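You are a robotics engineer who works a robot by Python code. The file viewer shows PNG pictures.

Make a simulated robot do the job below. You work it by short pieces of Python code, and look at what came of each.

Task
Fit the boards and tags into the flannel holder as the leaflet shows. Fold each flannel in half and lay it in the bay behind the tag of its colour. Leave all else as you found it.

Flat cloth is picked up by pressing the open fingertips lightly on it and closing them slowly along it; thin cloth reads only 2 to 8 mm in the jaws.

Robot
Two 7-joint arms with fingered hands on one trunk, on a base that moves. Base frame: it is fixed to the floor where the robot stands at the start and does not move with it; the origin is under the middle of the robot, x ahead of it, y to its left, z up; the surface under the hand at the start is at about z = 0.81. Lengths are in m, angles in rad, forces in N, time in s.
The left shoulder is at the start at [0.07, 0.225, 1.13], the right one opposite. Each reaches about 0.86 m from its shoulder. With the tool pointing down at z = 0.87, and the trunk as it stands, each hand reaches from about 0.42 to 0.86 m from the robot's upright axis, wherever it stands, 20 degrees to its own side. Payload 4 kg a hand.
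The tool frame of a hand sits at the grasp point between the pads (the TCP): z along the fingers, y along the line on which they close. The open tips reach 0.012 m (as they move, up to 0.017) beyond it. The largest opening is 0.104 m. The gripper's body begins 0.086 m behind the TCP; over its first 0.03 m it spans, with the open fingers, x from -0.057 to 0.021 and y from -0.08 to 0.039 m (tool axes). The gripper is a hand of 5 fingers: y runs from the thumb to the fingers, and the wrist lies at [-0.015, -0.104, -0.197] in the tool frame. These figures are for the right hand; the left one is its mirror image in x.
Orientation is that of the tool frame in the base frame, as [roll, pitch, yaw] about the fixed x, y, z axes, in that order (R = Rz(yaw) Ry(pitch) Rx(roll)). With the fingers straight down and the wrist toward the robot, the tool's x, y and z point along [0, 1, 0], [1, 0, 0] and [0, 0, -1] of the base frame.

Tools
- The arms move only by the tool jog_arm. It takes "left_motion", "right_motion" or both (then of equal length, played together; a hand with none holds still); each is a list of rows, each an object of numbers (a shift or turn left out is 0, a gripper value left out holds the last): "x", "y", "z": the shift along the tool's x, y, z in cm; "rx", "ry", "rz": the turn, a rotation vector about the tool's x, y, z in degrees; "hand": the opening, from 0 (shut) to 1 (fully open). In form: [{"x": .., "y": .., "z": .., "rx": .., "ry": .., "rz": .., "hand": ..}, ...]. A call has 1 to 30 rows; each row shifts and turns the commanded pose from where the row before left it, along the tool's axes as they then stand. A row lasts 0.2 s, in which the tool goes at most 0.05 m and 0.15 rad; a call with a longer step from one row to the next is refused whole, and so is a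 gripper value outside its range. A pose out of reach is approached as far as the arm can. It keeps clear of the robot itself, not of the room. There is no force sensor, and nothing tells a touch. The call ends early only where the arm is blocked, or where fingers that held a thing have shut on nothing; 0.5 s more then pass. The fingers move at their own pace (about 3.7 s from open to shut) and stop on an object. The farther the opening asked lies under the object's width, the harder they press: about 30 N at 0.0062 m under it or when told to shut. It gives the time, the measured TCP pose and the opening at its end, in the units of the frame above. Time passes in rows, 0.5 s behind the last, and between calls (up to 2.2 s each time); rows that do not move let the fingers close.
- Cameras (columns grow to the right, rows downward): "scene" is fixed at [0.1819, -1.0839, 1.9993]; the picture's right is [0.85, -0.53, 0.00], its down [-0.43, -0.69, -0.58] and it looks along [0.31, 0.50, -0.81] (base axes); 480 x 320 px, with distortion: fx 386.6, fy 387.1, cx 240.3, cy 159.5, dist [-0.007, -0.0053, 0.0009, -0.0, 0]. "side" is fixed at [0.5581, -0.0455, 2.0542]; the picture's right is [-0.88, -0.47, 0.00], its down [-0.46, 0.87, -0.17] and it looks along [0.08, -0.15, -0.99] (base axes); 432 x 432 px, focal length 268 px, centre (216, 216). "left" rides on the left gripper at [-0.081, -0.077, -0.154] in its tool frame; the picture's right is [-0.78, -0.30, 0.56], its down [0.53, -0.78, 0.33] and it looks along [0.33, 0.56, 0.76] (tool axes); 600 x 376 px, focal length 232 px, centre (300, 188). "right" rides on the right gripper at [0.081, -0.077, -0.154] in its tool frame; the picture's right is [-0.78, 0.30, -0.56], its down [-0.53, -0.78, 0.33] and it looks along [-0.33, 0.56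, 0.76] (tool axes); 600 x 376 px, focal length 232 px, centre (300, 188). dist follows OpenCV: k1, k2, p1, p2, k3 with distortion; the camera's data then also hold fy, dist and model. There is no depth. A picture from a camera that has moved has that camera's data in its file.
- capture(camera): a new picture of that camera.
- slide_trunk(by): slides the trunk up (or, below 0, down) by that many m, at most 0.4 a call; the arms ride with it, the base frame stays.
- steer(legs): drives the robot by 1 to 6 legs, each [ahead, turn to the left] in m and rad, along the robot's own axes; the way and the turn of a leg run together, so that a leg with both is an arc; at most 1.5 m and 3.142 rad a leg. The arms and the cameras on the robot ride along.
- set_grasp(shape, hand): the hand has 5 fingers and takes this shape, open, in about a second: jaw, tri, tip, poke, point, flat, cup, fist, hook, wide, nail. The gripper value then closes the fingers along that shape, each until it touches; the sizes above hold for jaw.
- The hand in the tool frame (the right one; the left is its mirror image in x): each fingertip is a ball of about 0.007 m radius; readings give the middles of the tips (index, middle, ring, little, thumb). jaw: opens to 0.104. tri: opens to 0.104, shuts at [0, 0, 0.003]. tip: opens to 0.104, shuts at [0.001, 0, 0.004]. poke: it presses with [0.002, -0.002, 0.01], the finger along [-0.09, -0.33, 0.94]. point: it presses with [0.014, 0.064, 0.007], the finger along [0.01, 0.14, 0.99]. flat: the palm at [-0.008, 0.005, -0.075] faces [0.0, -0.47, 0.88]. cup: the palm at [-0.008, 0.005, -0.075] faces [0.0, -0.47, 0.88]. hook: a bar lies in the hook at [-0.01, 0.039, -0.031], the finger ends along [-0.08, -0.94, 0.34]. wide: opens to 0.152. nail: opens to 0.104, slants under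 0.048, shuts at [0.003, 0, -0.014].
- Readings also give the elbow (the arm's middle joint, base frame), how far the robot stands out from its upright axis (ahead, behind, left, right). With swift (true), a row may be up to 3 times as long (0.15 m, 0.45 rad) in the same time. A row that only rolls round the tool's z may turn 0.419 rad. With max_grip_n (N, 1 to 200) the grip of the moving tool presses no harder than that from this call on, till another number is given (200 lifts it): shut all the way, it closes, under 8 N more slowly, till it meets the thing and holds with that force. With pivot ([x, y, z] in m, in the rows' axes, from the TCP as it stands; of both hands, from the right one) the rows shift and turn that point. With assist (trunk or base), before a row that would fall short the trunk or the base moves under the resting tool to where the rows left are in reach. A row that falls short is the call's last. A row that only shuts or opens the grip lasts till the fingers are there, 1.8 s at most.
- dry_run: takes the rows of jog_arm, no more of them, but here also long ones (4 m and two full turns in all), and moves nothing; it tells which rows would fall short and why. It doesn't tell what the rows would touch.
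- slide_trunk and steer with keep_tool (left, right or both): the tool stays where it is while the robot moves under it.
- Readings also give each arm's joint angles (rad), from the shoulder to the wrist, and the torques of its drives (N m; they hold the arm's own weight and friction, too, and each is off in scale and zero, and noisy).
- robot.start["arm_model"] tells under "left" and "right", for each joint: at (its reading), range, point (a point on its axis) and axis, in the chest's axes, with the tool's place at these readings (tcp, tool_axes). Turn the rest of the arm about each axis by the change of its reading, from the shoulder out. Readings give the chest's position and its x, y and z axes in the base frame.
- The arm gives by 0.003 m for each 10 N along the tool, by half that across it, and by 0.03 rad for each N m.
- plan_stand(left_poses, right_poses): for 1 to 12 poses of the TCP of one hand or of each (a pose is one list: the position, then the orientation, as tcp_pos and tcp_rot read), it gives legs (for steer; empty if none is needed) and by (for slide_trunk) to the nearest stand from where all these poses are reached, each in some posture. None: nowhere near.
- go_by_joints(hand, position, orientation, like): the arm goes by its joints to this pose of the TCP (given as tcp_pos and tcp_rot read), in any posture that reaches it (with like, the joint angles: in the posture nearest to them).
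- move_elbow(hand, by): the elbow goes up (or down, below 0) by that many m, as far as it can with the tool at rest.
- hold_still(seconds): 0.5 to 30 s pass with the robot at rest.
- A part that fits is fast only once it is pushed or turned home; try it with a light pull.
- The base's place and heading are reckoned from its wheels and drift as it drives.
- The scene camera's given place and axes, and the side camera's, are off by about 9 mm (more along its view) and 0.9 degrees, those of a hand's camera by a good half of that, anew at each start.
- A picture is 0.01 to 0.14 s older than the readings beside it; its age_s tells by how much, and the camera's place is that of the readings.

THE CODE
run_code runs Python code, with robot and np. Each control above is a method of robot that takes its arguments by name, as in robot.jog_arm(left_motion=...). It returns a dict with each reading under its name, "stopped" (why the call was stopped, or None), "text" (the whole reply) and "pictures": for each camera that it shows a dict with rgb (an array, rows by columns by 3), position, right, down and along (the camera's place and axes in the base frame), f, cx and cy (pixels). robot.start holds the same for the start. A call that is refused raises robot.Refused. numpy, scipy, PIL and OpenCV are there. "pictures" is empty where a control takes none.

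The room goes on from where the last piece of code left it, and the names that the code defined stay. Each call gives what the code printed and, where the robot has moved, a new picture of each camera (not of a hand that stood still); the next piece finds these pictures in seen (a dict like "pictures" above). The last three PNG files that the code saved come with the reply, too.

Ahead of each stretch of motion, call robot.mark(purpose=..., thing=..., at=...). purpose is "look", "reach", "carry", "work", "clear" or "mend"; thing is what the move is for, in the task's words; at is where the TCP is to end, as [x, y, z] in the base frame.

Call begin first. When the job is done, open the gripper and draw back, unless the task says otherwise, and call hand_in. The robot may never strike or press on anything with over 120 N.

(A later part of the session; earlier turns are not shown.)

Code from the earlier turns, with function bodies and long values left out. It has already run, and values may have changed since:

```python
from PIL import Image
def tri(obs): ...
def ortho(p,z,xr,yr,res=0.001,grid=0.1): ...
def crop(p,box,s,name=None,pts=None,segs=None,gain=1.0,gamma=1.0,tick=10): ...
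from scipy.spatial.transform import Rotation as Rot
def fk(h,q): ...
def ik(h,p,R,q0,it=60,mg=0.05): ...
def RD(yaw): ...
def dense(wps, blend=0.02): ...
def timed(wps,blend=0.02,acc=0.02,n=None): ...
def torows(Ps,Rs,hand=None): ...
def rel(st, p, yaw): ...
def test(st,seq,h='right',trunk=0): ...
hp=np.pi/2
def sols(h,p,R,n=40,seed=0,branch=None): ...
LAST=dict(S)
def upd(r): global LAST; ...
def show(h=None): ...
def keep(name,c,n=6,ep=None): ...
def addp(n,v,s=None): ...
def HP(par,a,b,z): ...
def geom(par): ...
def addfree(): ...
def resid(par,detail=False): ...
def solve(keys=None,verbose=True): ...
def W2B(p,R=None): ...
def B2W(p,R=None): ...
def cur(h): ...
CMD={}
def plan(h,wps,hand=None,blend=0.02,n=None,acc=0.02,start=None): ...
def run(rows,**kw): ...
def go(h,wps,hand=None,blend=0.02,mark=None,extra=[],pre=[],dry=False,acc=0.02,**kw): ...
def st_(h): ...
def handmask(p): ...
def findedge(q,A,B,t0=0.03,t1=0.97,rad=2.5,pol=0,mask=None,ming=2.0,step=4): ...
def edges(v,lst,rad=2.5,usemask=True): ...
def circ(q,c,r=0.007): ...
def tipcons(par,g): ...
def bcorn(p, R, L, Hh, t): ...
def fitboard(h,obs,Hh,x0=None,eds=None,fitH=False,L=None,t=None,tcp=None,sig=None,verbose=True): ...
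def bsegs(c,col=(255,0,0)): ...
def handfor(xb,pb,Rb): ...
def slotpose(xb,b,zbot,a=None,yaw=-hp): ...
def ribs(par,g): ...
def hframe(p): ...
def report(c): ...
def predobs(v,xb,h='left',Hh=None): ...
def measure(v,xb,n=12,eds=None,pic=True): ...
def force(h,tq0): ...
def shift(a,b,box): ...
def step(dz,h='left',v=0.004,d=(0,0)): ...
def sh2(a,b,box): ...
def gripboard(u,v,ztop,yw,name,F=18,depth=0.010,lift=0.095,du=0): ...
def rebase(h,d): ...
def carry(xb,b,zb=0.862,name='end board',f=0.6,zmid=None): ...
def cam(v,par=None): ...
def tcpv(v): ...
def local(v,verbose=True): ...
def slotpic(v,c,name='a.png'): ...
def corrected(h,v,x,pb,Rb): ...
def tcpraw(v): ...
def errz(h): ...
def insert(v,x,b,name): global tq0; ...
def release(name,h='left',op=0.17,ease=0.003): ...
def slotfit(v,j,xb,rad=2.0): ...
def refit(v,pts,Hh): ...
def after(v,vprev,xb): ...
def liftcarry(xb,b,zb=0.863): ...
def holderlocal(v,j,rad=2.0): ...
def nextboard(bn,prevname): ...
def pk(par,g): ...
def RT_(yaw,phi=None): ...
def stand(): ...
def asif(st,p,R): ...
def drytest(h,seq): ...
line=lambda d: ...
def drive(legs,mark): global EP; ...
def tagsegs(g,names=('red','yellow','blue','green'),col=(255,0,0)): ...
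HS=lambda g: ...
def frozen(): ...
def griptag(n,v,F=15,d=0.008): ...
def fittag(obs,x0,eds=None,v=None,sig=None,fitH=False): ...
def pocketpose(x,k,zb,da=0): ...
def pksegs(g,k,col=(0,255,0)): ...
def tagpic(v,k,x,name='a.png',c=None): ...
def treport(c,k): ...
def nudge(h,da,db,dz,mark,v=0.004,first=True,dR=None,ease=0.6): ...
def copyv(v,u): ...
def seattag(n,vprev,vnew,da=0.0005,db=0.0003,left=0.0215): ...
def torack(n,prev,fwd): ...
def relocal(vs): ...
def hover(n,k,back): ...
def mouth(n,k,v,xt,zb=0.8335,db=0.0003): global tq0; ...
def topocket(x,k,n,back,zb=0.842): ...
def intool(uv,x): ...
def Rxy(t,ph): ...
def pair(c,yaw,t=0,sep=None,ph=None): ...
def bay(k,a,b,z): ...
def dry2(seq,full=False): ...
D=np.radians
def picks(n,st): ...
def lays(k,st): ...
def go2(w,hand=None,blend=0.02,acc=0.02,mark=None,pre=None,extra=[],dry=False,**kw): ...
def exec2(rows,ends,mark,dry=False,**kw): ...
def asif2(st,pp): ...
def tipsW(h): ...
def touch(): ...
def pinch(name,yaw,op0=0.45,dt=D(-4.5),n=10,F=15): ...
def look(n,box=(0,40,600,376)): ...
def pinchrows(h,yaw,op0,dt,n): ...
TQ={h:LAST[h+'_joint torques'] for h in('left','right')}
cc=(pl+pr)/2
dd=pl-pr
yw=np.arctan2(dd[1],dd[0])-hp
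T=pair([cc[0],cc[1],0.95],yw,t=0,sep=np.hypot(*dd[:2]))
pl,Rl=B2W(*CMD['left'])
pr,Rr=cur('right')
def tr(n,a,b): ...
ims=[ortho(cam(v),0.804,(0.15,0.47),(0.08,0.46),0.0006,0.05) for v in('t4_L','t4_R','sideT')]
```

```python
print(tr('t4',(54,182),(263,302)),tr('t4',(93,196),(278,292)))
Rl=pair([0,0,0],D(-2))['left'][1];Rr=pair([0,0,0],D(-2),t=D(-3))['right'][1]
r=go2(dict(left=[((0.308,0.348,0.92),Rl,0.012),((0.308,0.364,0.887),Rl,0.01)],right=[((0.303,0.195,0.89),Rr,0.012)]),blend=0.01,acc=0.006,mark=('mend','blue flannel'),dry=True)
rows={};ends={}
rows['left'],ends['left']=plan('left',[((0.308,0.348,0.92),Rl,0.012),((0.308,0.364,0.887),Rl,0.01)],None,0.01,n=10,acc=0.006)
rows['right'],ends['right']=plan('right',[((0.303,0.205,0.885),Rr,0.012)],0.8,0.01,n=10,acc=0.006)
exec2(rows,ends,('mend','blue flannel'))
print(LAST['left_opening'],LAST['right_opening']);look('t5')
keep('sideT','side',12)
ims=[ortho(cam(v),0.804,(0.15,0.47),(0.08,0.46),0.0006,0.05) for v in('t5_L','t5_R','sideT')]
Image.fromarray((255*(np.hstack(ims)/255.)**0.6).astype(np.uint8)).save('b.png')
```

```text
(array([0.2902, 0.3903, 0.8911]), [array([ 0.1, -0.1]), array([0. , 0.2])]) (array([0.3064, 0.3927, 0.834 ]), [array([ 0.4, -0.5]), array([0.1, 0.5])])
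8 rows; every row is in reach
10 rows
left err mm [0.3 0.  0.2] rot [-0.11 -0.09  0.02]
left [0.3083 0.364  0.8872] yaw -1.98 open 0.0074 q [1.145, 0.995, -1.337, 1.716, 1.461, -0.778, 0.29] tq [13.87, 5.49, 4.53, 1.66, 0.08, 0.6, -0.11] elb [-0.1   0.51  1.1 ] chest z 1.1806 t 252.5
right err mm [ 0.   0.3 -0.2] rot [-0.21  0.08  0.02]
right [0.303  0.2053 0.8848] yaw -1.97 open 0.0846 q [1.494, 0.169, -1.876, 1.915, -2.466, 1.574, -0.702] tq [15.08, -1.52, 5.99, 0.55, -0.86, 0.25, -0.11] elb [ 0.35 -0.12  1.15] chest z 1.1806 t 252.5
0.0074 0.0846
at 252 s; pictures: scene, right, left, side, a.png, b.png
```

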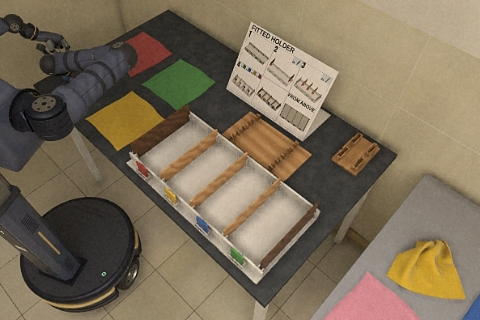

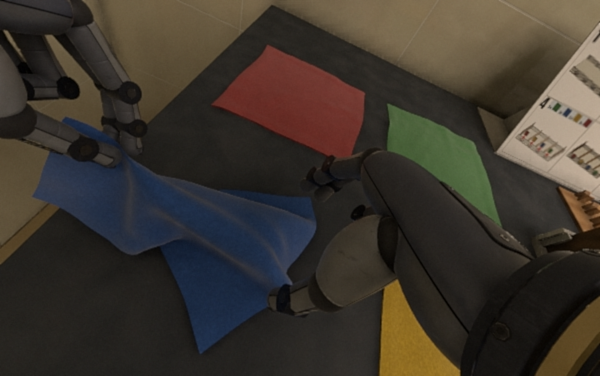

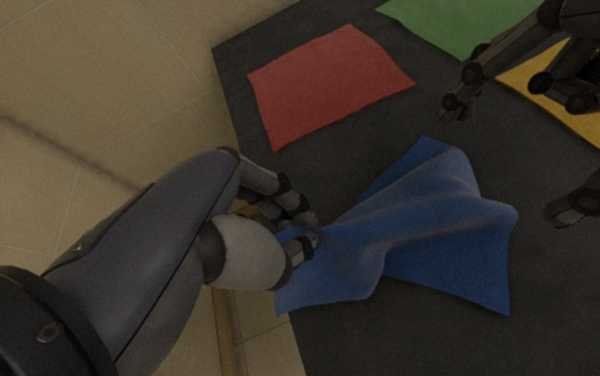

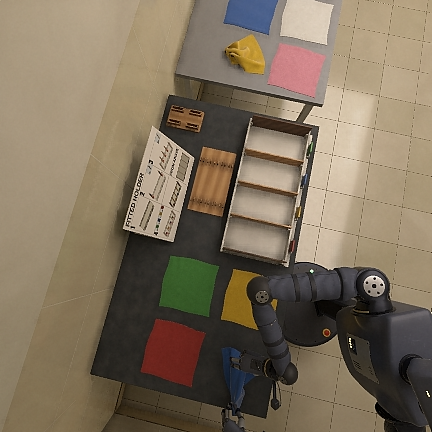

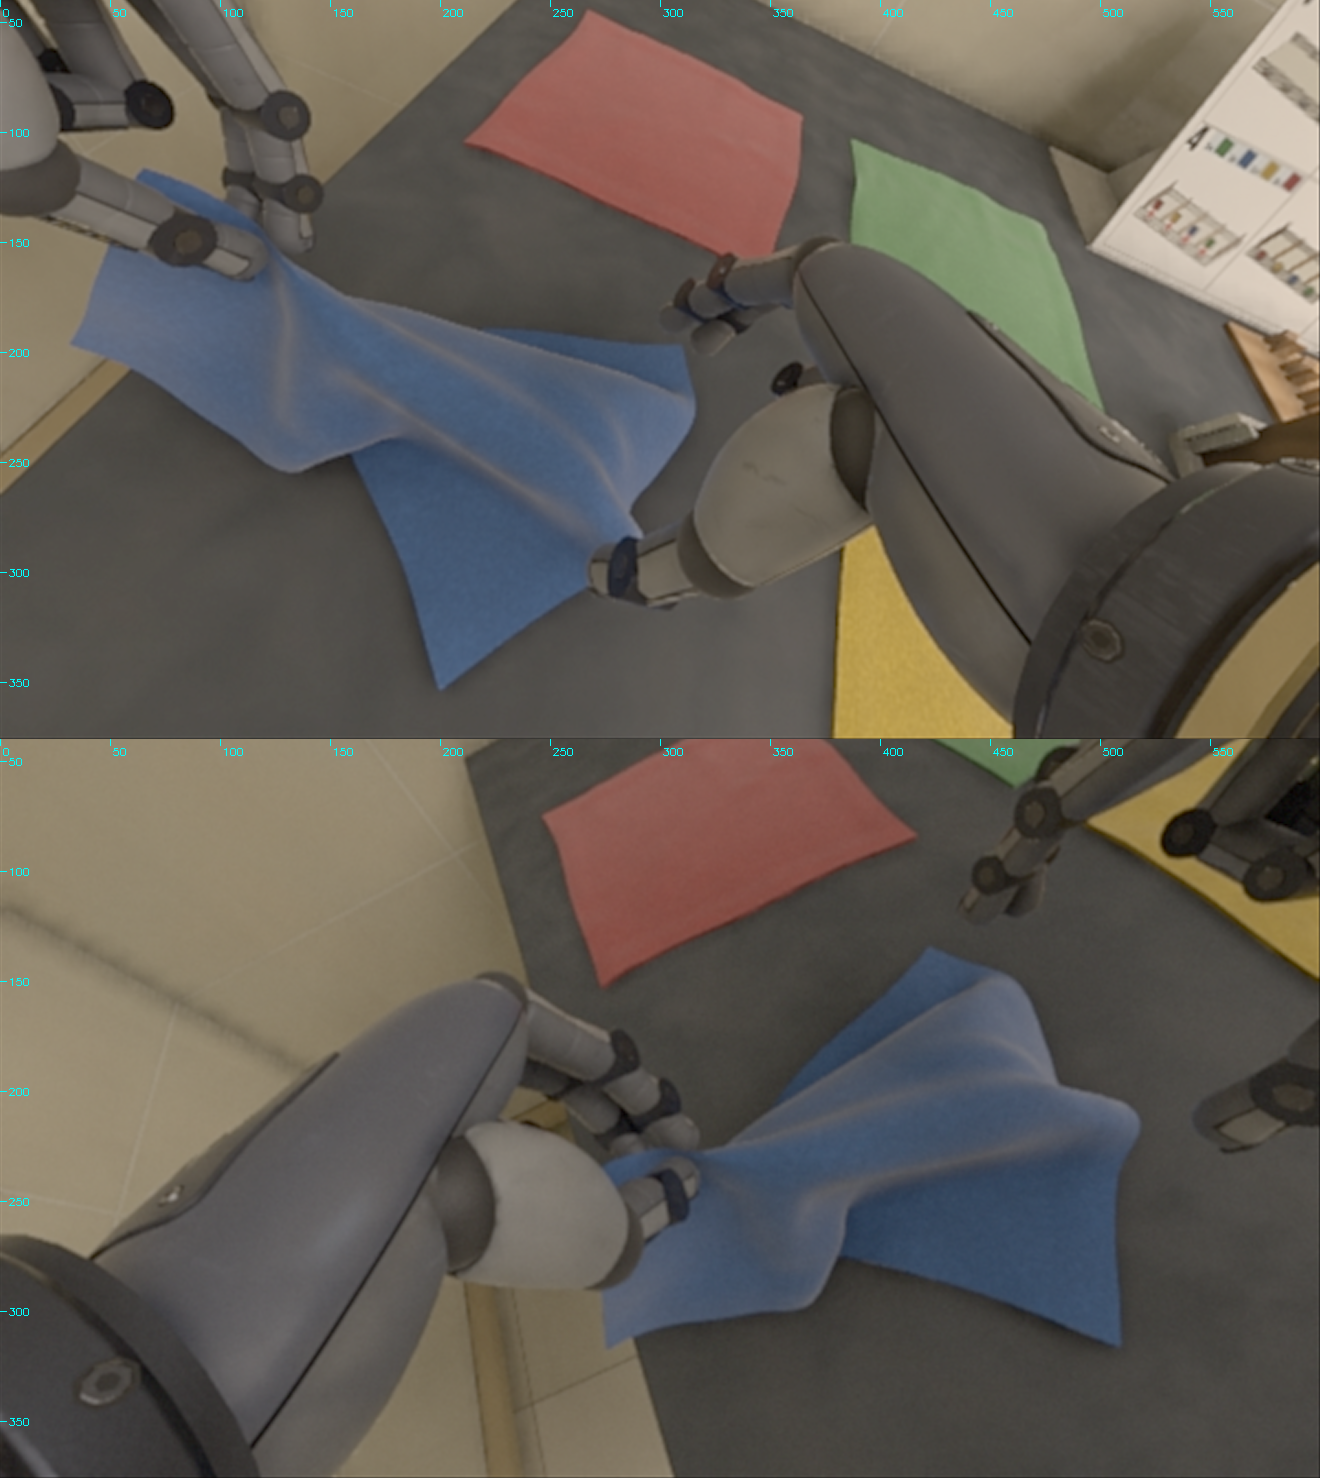

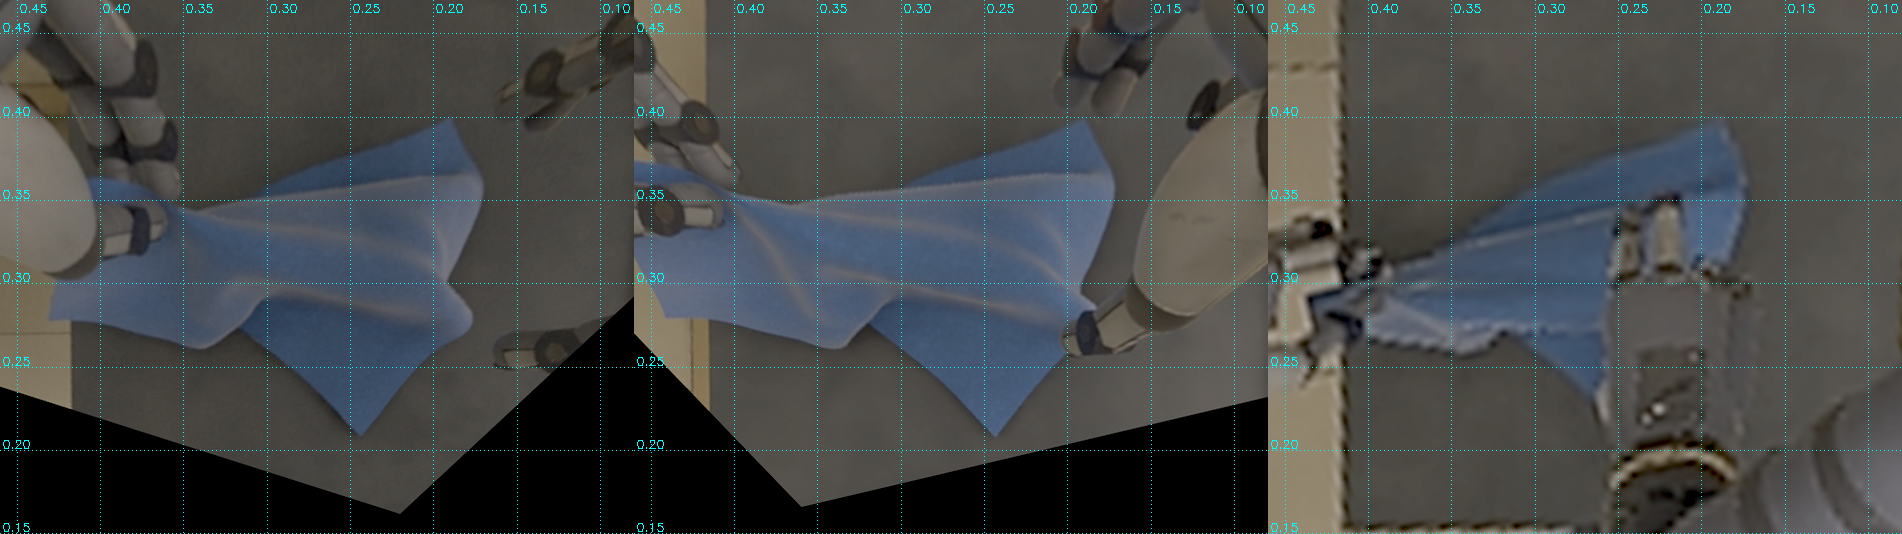

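```python
print('swap',tr('t4',(54,182),(278,292)),tr('t4',(93,196),(263,302)))
print('t5 NL',tr('t5',(33,197),(275,316)),'bulge',tr('t5',(133,254),(366,298)),'NR',tr('t5',(200,353),(509,315)))
for n in('t4','t5'):
    P_=tcpv(n+'_L')[0];print(n,P_)
a=np.hstack([crop(cam('t4_R'),(40,110,170,220),6,gamma=0.6),crop(cam('t4_L'),(245,205,345,315),6,gamma=0.45)])
b=np.hstack([crop(cam('t5_R'),(20,105,180,265),4.3,gamma=0.6)[:660,:680],crop(cam('t5_L'),(250,185,410,345),4.4,gamma=0.45)[:660,:700]])
Image.fromarray(np.vstack([a[:,:1380],b[:,:1380]])).save('a.png')
keep('sceneT','scene',12)
Image.fromarray(np.hstack([crop(cam('sceneT'),(20,20,140,130),6,gamma=0.6),crop(cam('sideT'),(195,322,285,432),6,gamma=0.6)])).save('b.png')
```

```text
swap (array([0.2816, 0.3604, 0.9294]), [array([ 1.8, -2.1]), array([0.7, 2.4])]) (array([0.3281, 0.4517, 0.7418]), [array([-1.4,  1.4]), array([-0.3, -1.8])])
t5 NL (array([0.2753, 0.4244, 0.8231]), [array([ 0.8, -0.6]), array([0.1, 0.8])]) bulge (array([0.263 , 0.3402, 0.7924]), [array([-1.,  1.]), array([-0.3, -1.3])]) NR (array([0.2089, 0.2433, 0.8038]), [array([ 0.2, -0.3]), array([0.2, 0.4])])
t4 [0.3076 0.3242 0.9499]
t5 [0.3083 0.364  0.8872]
at 252 s; pictures: a.png, b.png
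```

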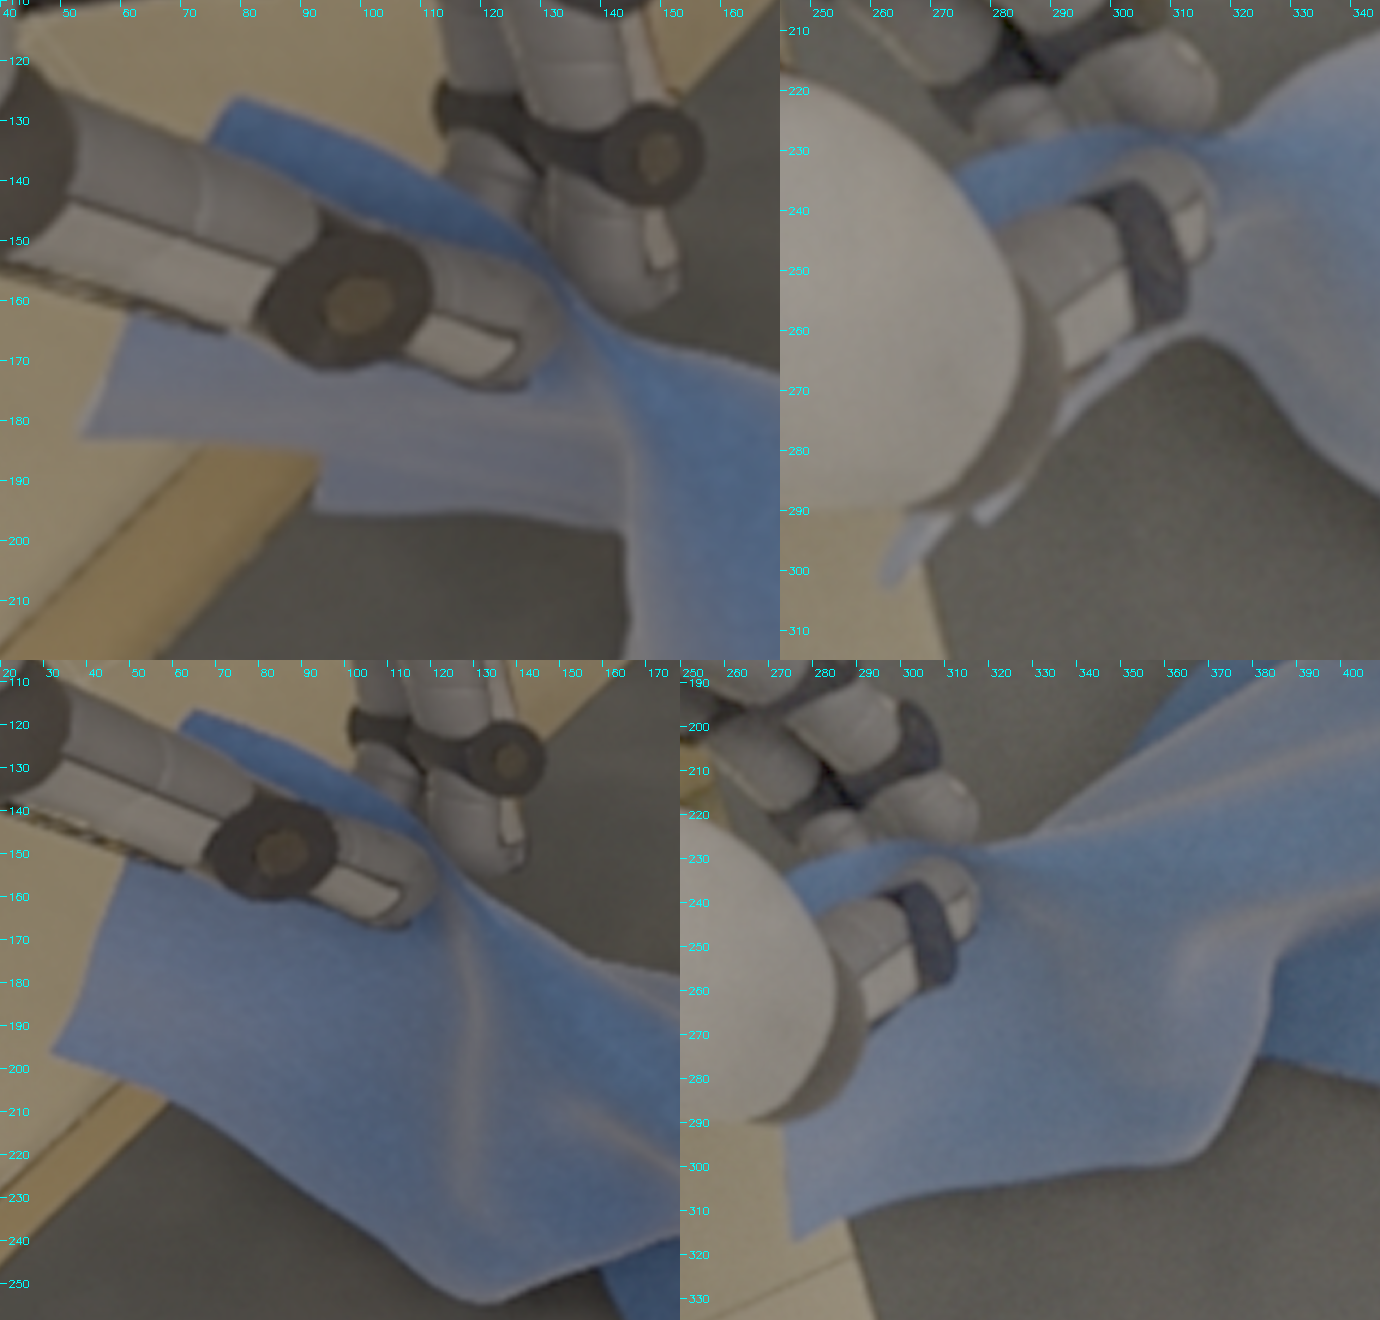

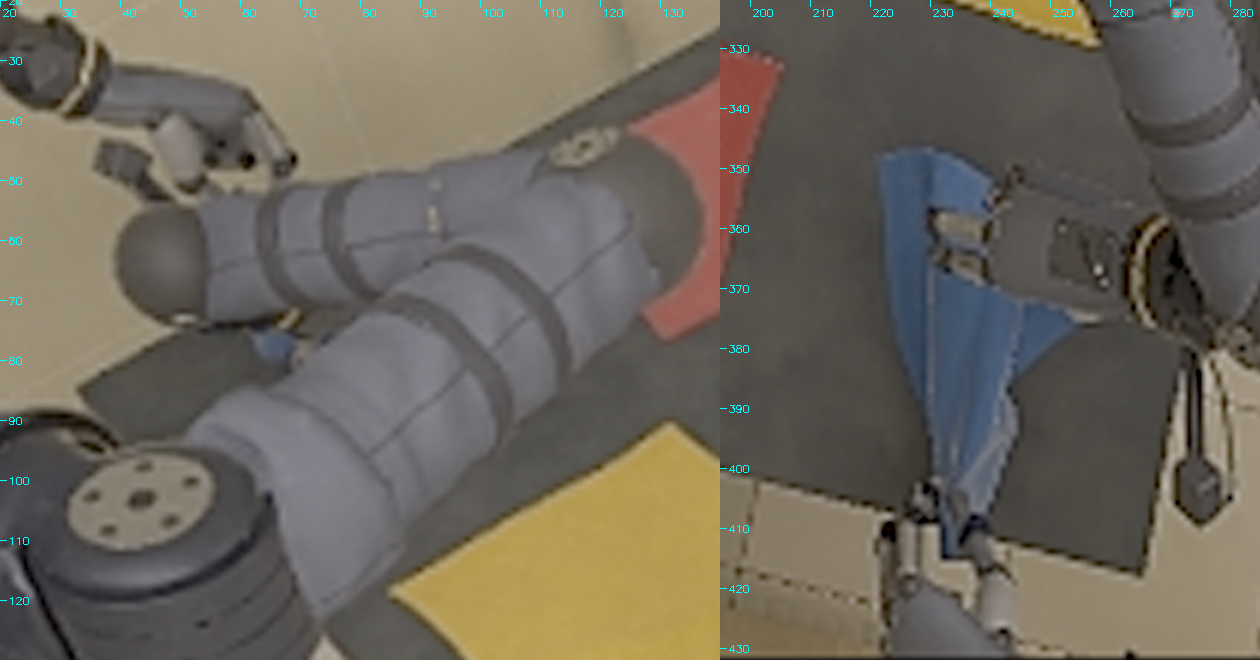

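```python
def gatherrows(h,op0,n,mover='fingers',dt=0.0,up=0.0):
    "close in n rows while the hand shifts so that one side stands still"
    pc,Rc=B2W(*CMD[h]);yv=Rc[:,1].copy();yv[2]=0;yv/=np.linalg.norm(yv);ax=np.cross(yv,[0,0,-1.]);ops=np.linspace(op0,0,n+1)
    d=0.014+0.104*np.maximum(ops,0.1);f=(1/d-1/d[0])/(1/d[-1]-1/d[0]);sg={'fingers':-1,'thumb':1,'both':0}[mover]
    W=[W2B(pc+sg*yv*0.052*(op0-max(o,0.04))+[0,0,up*a],Rot.from_rotvec(ax*dt*a).as_matrix()@Rc) for o,a in zip(ops,f)]
    r=torows(np.array([w[0] for w in W]),np.array([w[1] for w in W]))
    for i,row in enumerate(r): row['hand']=float(ops[i+1])
    return r,W[-1]
yaw=D(3);Rr=RD(yaw)@Rxy(D(-1.2),0);c=np.array([0.2425,0.245])
r=go('right',[((c[0],c[1]-0.004,0.85),Rr,0.02),((*c,0.822),Rr,0.01)],hand=0.39,blend=0.01,mark=('mend','blue flannel'),extra=[{},{}])
print(LAST['right_opening'],(tipsW('right')-[0,0,0.007]).round(4));look('t6')
ims=[ortho(cam(v),0.804,(0.17,0.35),(0.15,0.35),0.0003,0.02) for v in('t6_L','t6_R')]
Image.fromarray((255*(np.hstack(ims)/255.)**0.6).astype(np.uint8)).save('b.png')
```

```text
11 rows; err mm [ 0.7  0.2 -0.2] rot deg [0.11 0.03 0.15]
right [0.2432 0.2452 0.8218] yaw 3.14 open 0.0407 q [1.243, -0.113, -1.773, 1.569, -2.471, 1.765, -1.042] tq [14.35, -3.05, 5.57, 1.29, -0.73, 0.25, 0.01] elb [ 0.29 -0.04  1.07] chest z 1.1799 t 254.8
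0.0407 [[0.2693 0.2562 0.8112]
 [0.2718 0.2394 0.8114]
 [0.2371 0.2192 0.8692]
 [0.2362 0.2083 0.8758]
 [0.216  0.2437 0.8112]]
at 255 s; pictures: scene, right, side, a.png, b.png
```

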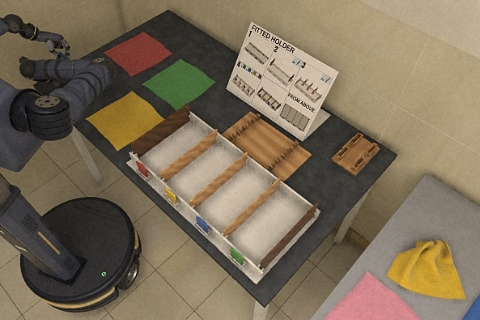

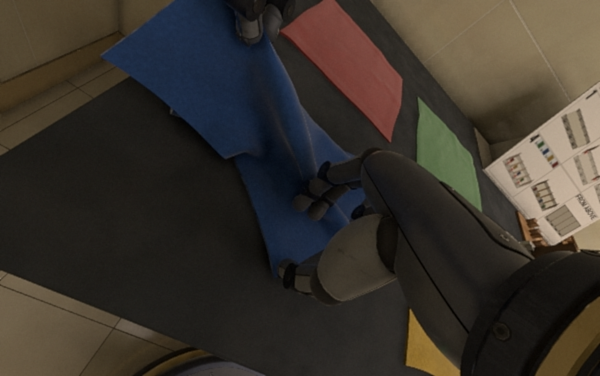

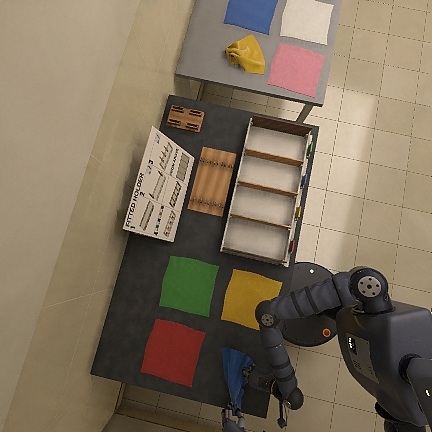

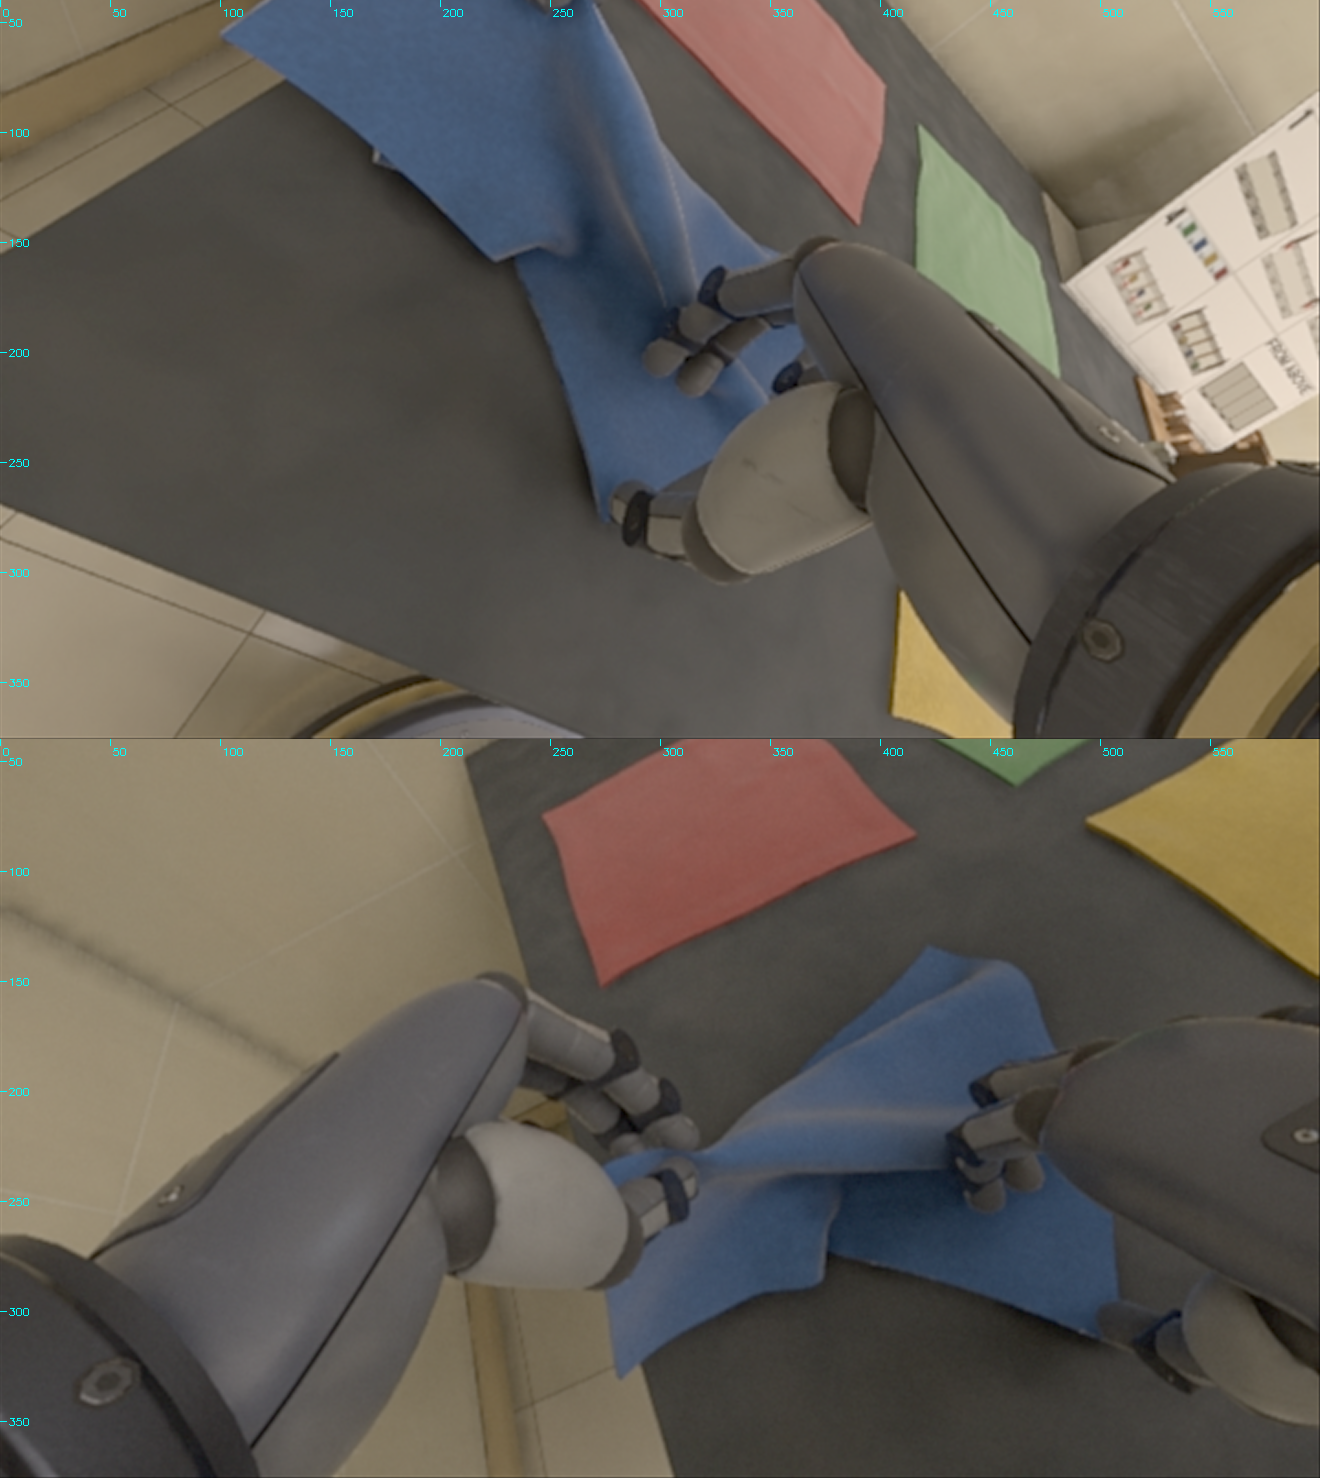

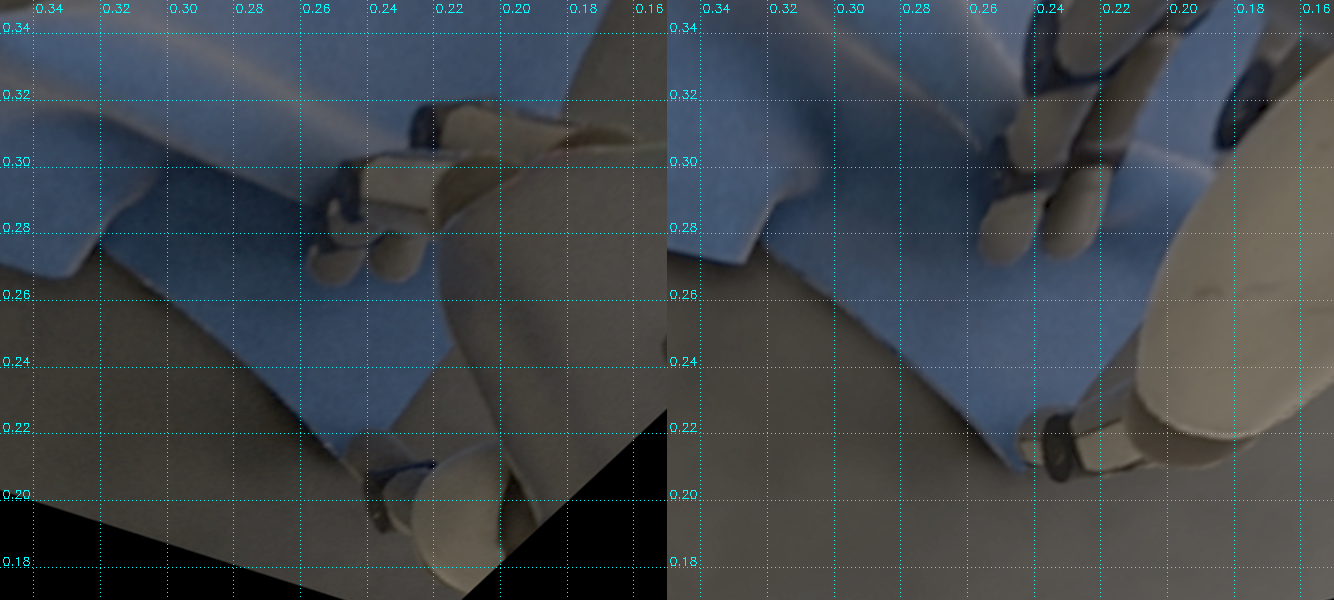

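```python
TQ['right']=LAST['right_joint torques']
go('right',[((c[0]+0.0005,c[1],0.8085),Rr,0.005)],mark=('mend','blue flannel'))
print(errz('right'),force('right',TQ['right']),(tipsW('right')[[0,1,4]]-[0,0,0.007]).round(4))
rows,end=gatherrows('right',0.39,10,'fingers',dt=D(-2),up=0.002)
robot.mark(purpose='work',thing='blue flannel',at=list(map(float,end[0])))
CMD['right']=end;run({'right':rows+[{},{}]},max_grip_n=15)
print(errz('right'),force('right',TQ['right']),(tipsW('right')[[0,1,4]]-[0,0,0.007]).round(4),LAST['right_opening'],LAST['right_fingertips'])
look('t7')
Image.fromarray(np.hstack([crop(cam('t7_R'),(240,170,360,290),7,gamma=0.55),crop(cam('t7_L'),(430,215,570,335),7,gamma=0.5)])).save('b.png')
```

```text
3 rows; err mm [0.5 0.7 4.6] rot deg [0.23 0.04 0.15]
right [0.2435 0.2457 0.8131] yaw 3.14 open 0.0414 q [1.185, -0.108, -1.74, 1.552, -2.536, 1.775, -1.079] tq [11.27, -2.48, 3.96, 0.74, -0.11, -0.13, -0.15] elb [ 0.29 -0.04  1.05] chest z 1.1791 t 255.7
4.6000000000001595 [ 0.1 -0.7  7.3] [[0.27   0.2553 0.8039]
 [0.2721 0.24   0.8027]
 [0.2163 0.2442 0.8025]]
2.300000000000302 [ 6.  -1.1  3.2] [[0.2415 0.2536 0.8014]
 [0.2399 0.236  0.8041]
 [0.224  0.2464 0.8063]] 0.0087 [[0.0083, 0.0139, 0.0053], [-0.0092, 0.0117, 0.0024], [-0.0252, -0.0047, -0.0651], [-0.0366, -0.0061, -0.0709], [0.0019, -0.0035, -0.0007]]
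at 258 s; pictures: scene, right, side, a.png, b.png
```

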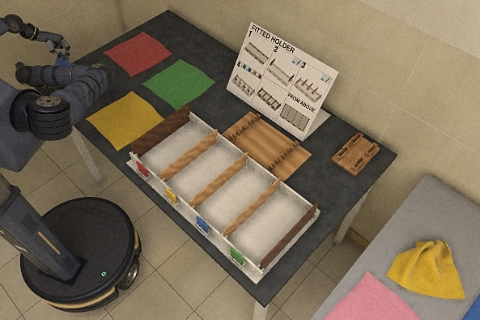

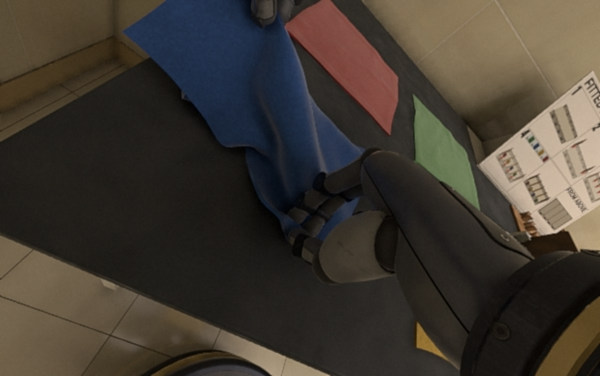

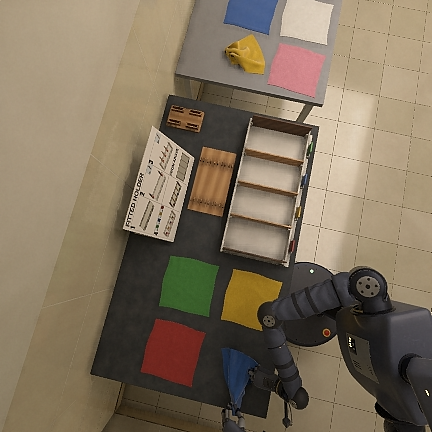

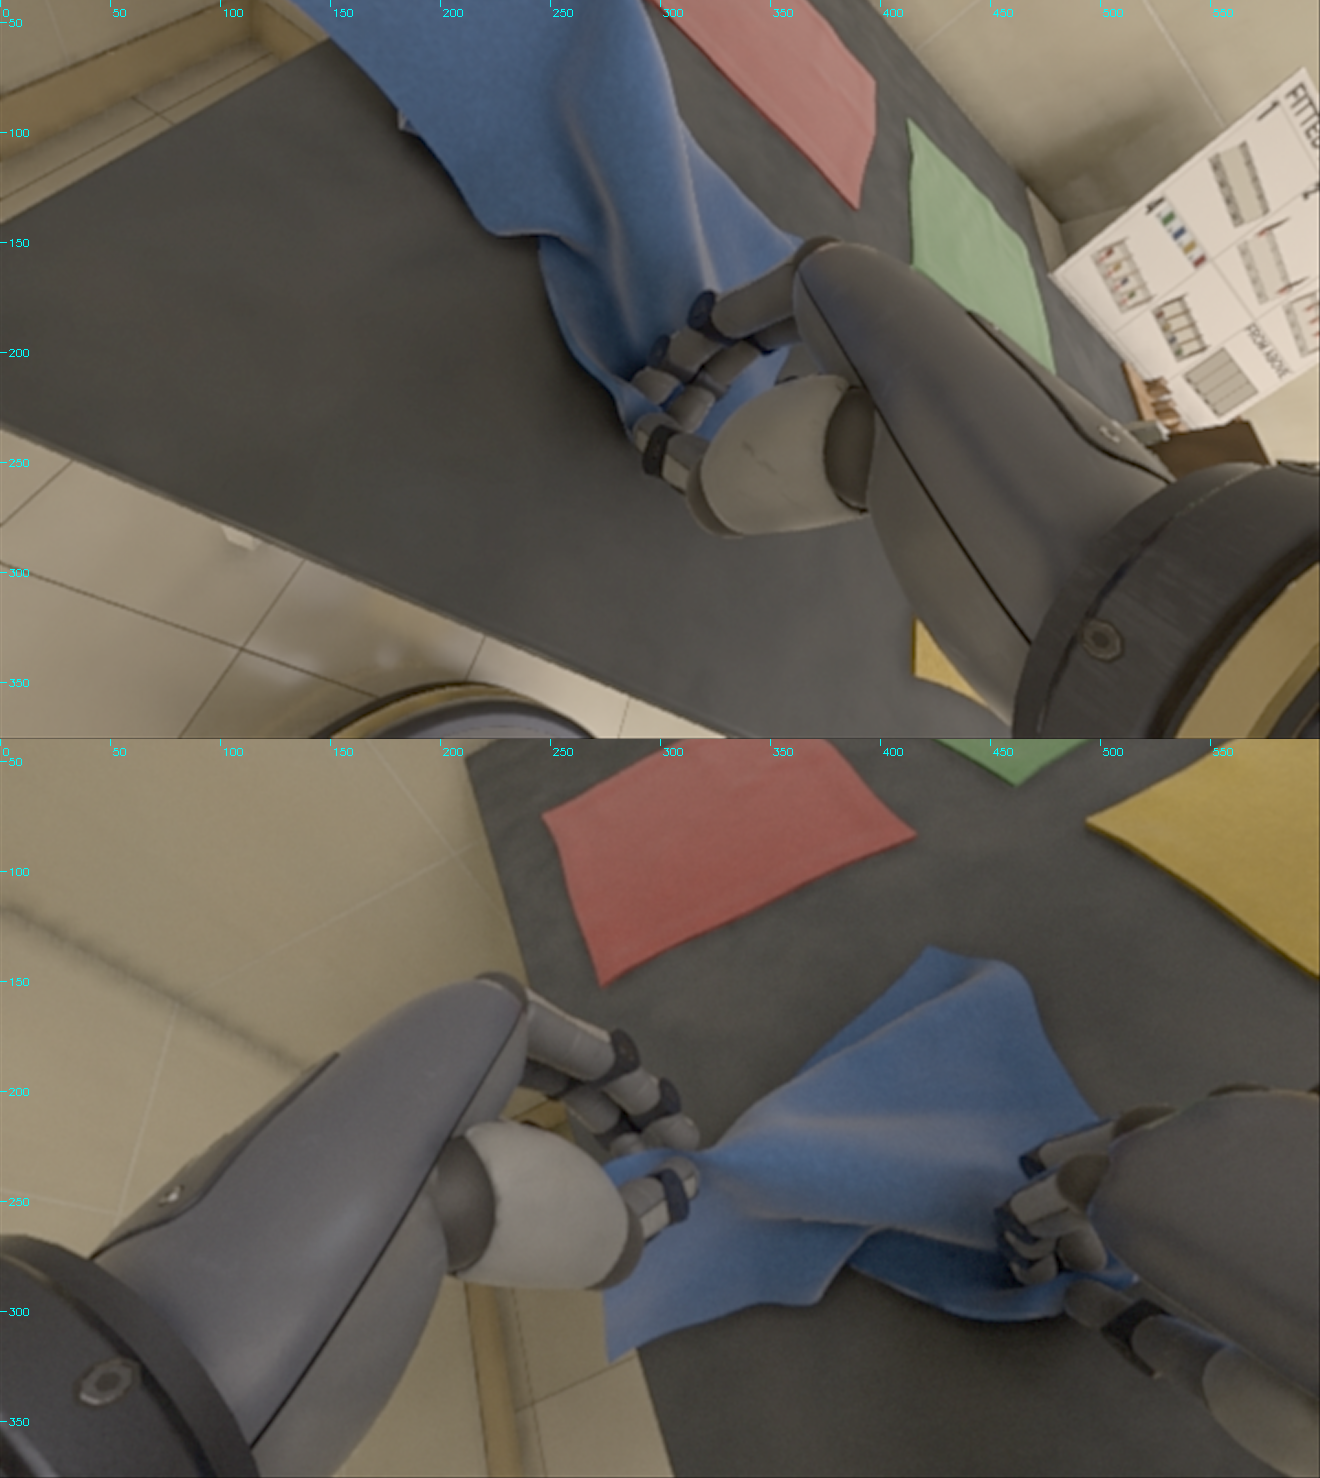

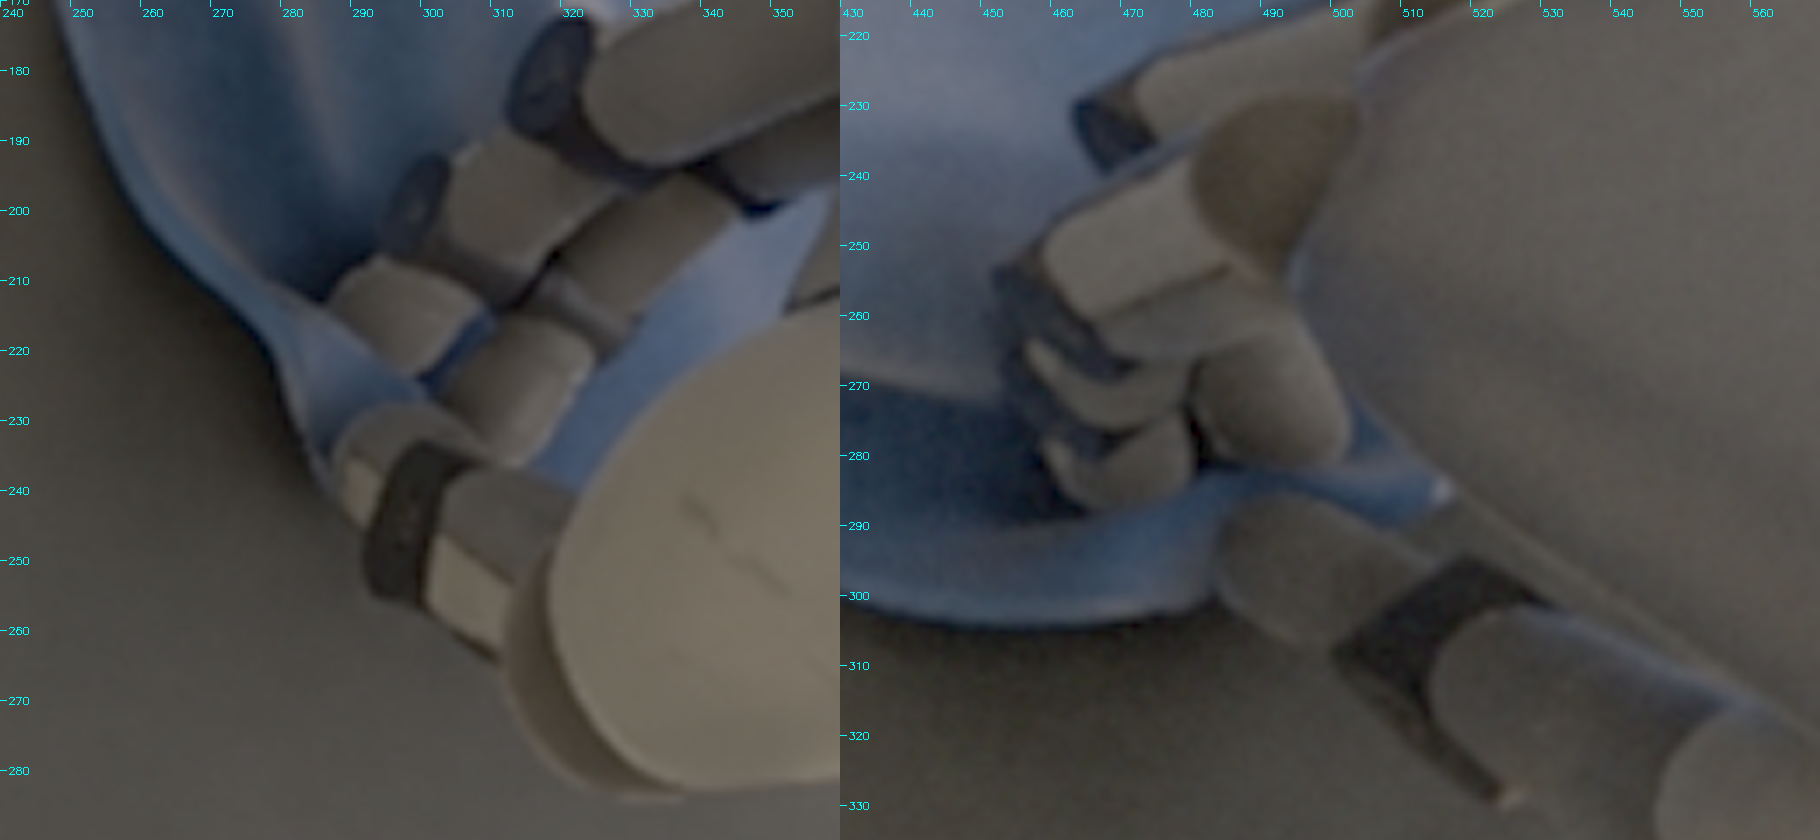

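```python
Rl=pair([0,0,0],D(-2))['left'][1];Rr2=RD(D(0))@Rxy(0,D(15));pr,Rr=B2W(*CMD['right'])
w=dict(left=[((0.312,0.352,0.91),Rl,0.012),((0.348,0.305,0.94),Rl,0.016)],right=[(np.r_[pr[:2],0.835],Rr,0.007),((0.252,0.192,0.88),Rr2,0.016)])
go2(w,blend=0.01,acc=0.006,mark=('mend','blue flannel'))
print(LAST['left_opening'],LAST['right_opening']);look('t8',(0,20,600,376))
```

```text
11 rows
left err mm [-1.1  0.3 -0.6] rot [ 0.01 -0.09  0.02]
left [0.3469 0.3053 0.9394] yaw -1.98 open 0.0072 q [1.276, 0.852, -1.347, 1.744, 1.365, -0.894, 0.52] tq [14.68, 4.44, 4.78, 1.39, -0.02, 0.72, -0.15] elb [-0.04  0.5   1.12] chest z 1.1797 t 261.7
right err mm [ 0.7  0.2 -0.5] rot [-0.22  0.08 -0.21]
right [0.2527 0.1922 0.8795] yaw -0.21 open 0.0084 q [1.353, 0.154, -1.756, 1.998, -2.492, 1.74, -0.77] tq [13.92, -2.32, 5.87, 1.44, -0.78, 0.31, -0.08] elb [ 0.34 -0.11  1.1 ] chest z 1.1797 t 261.7
0.0072 0.0084
at 262 s; pictures: scene, right, left, side, a.png
```

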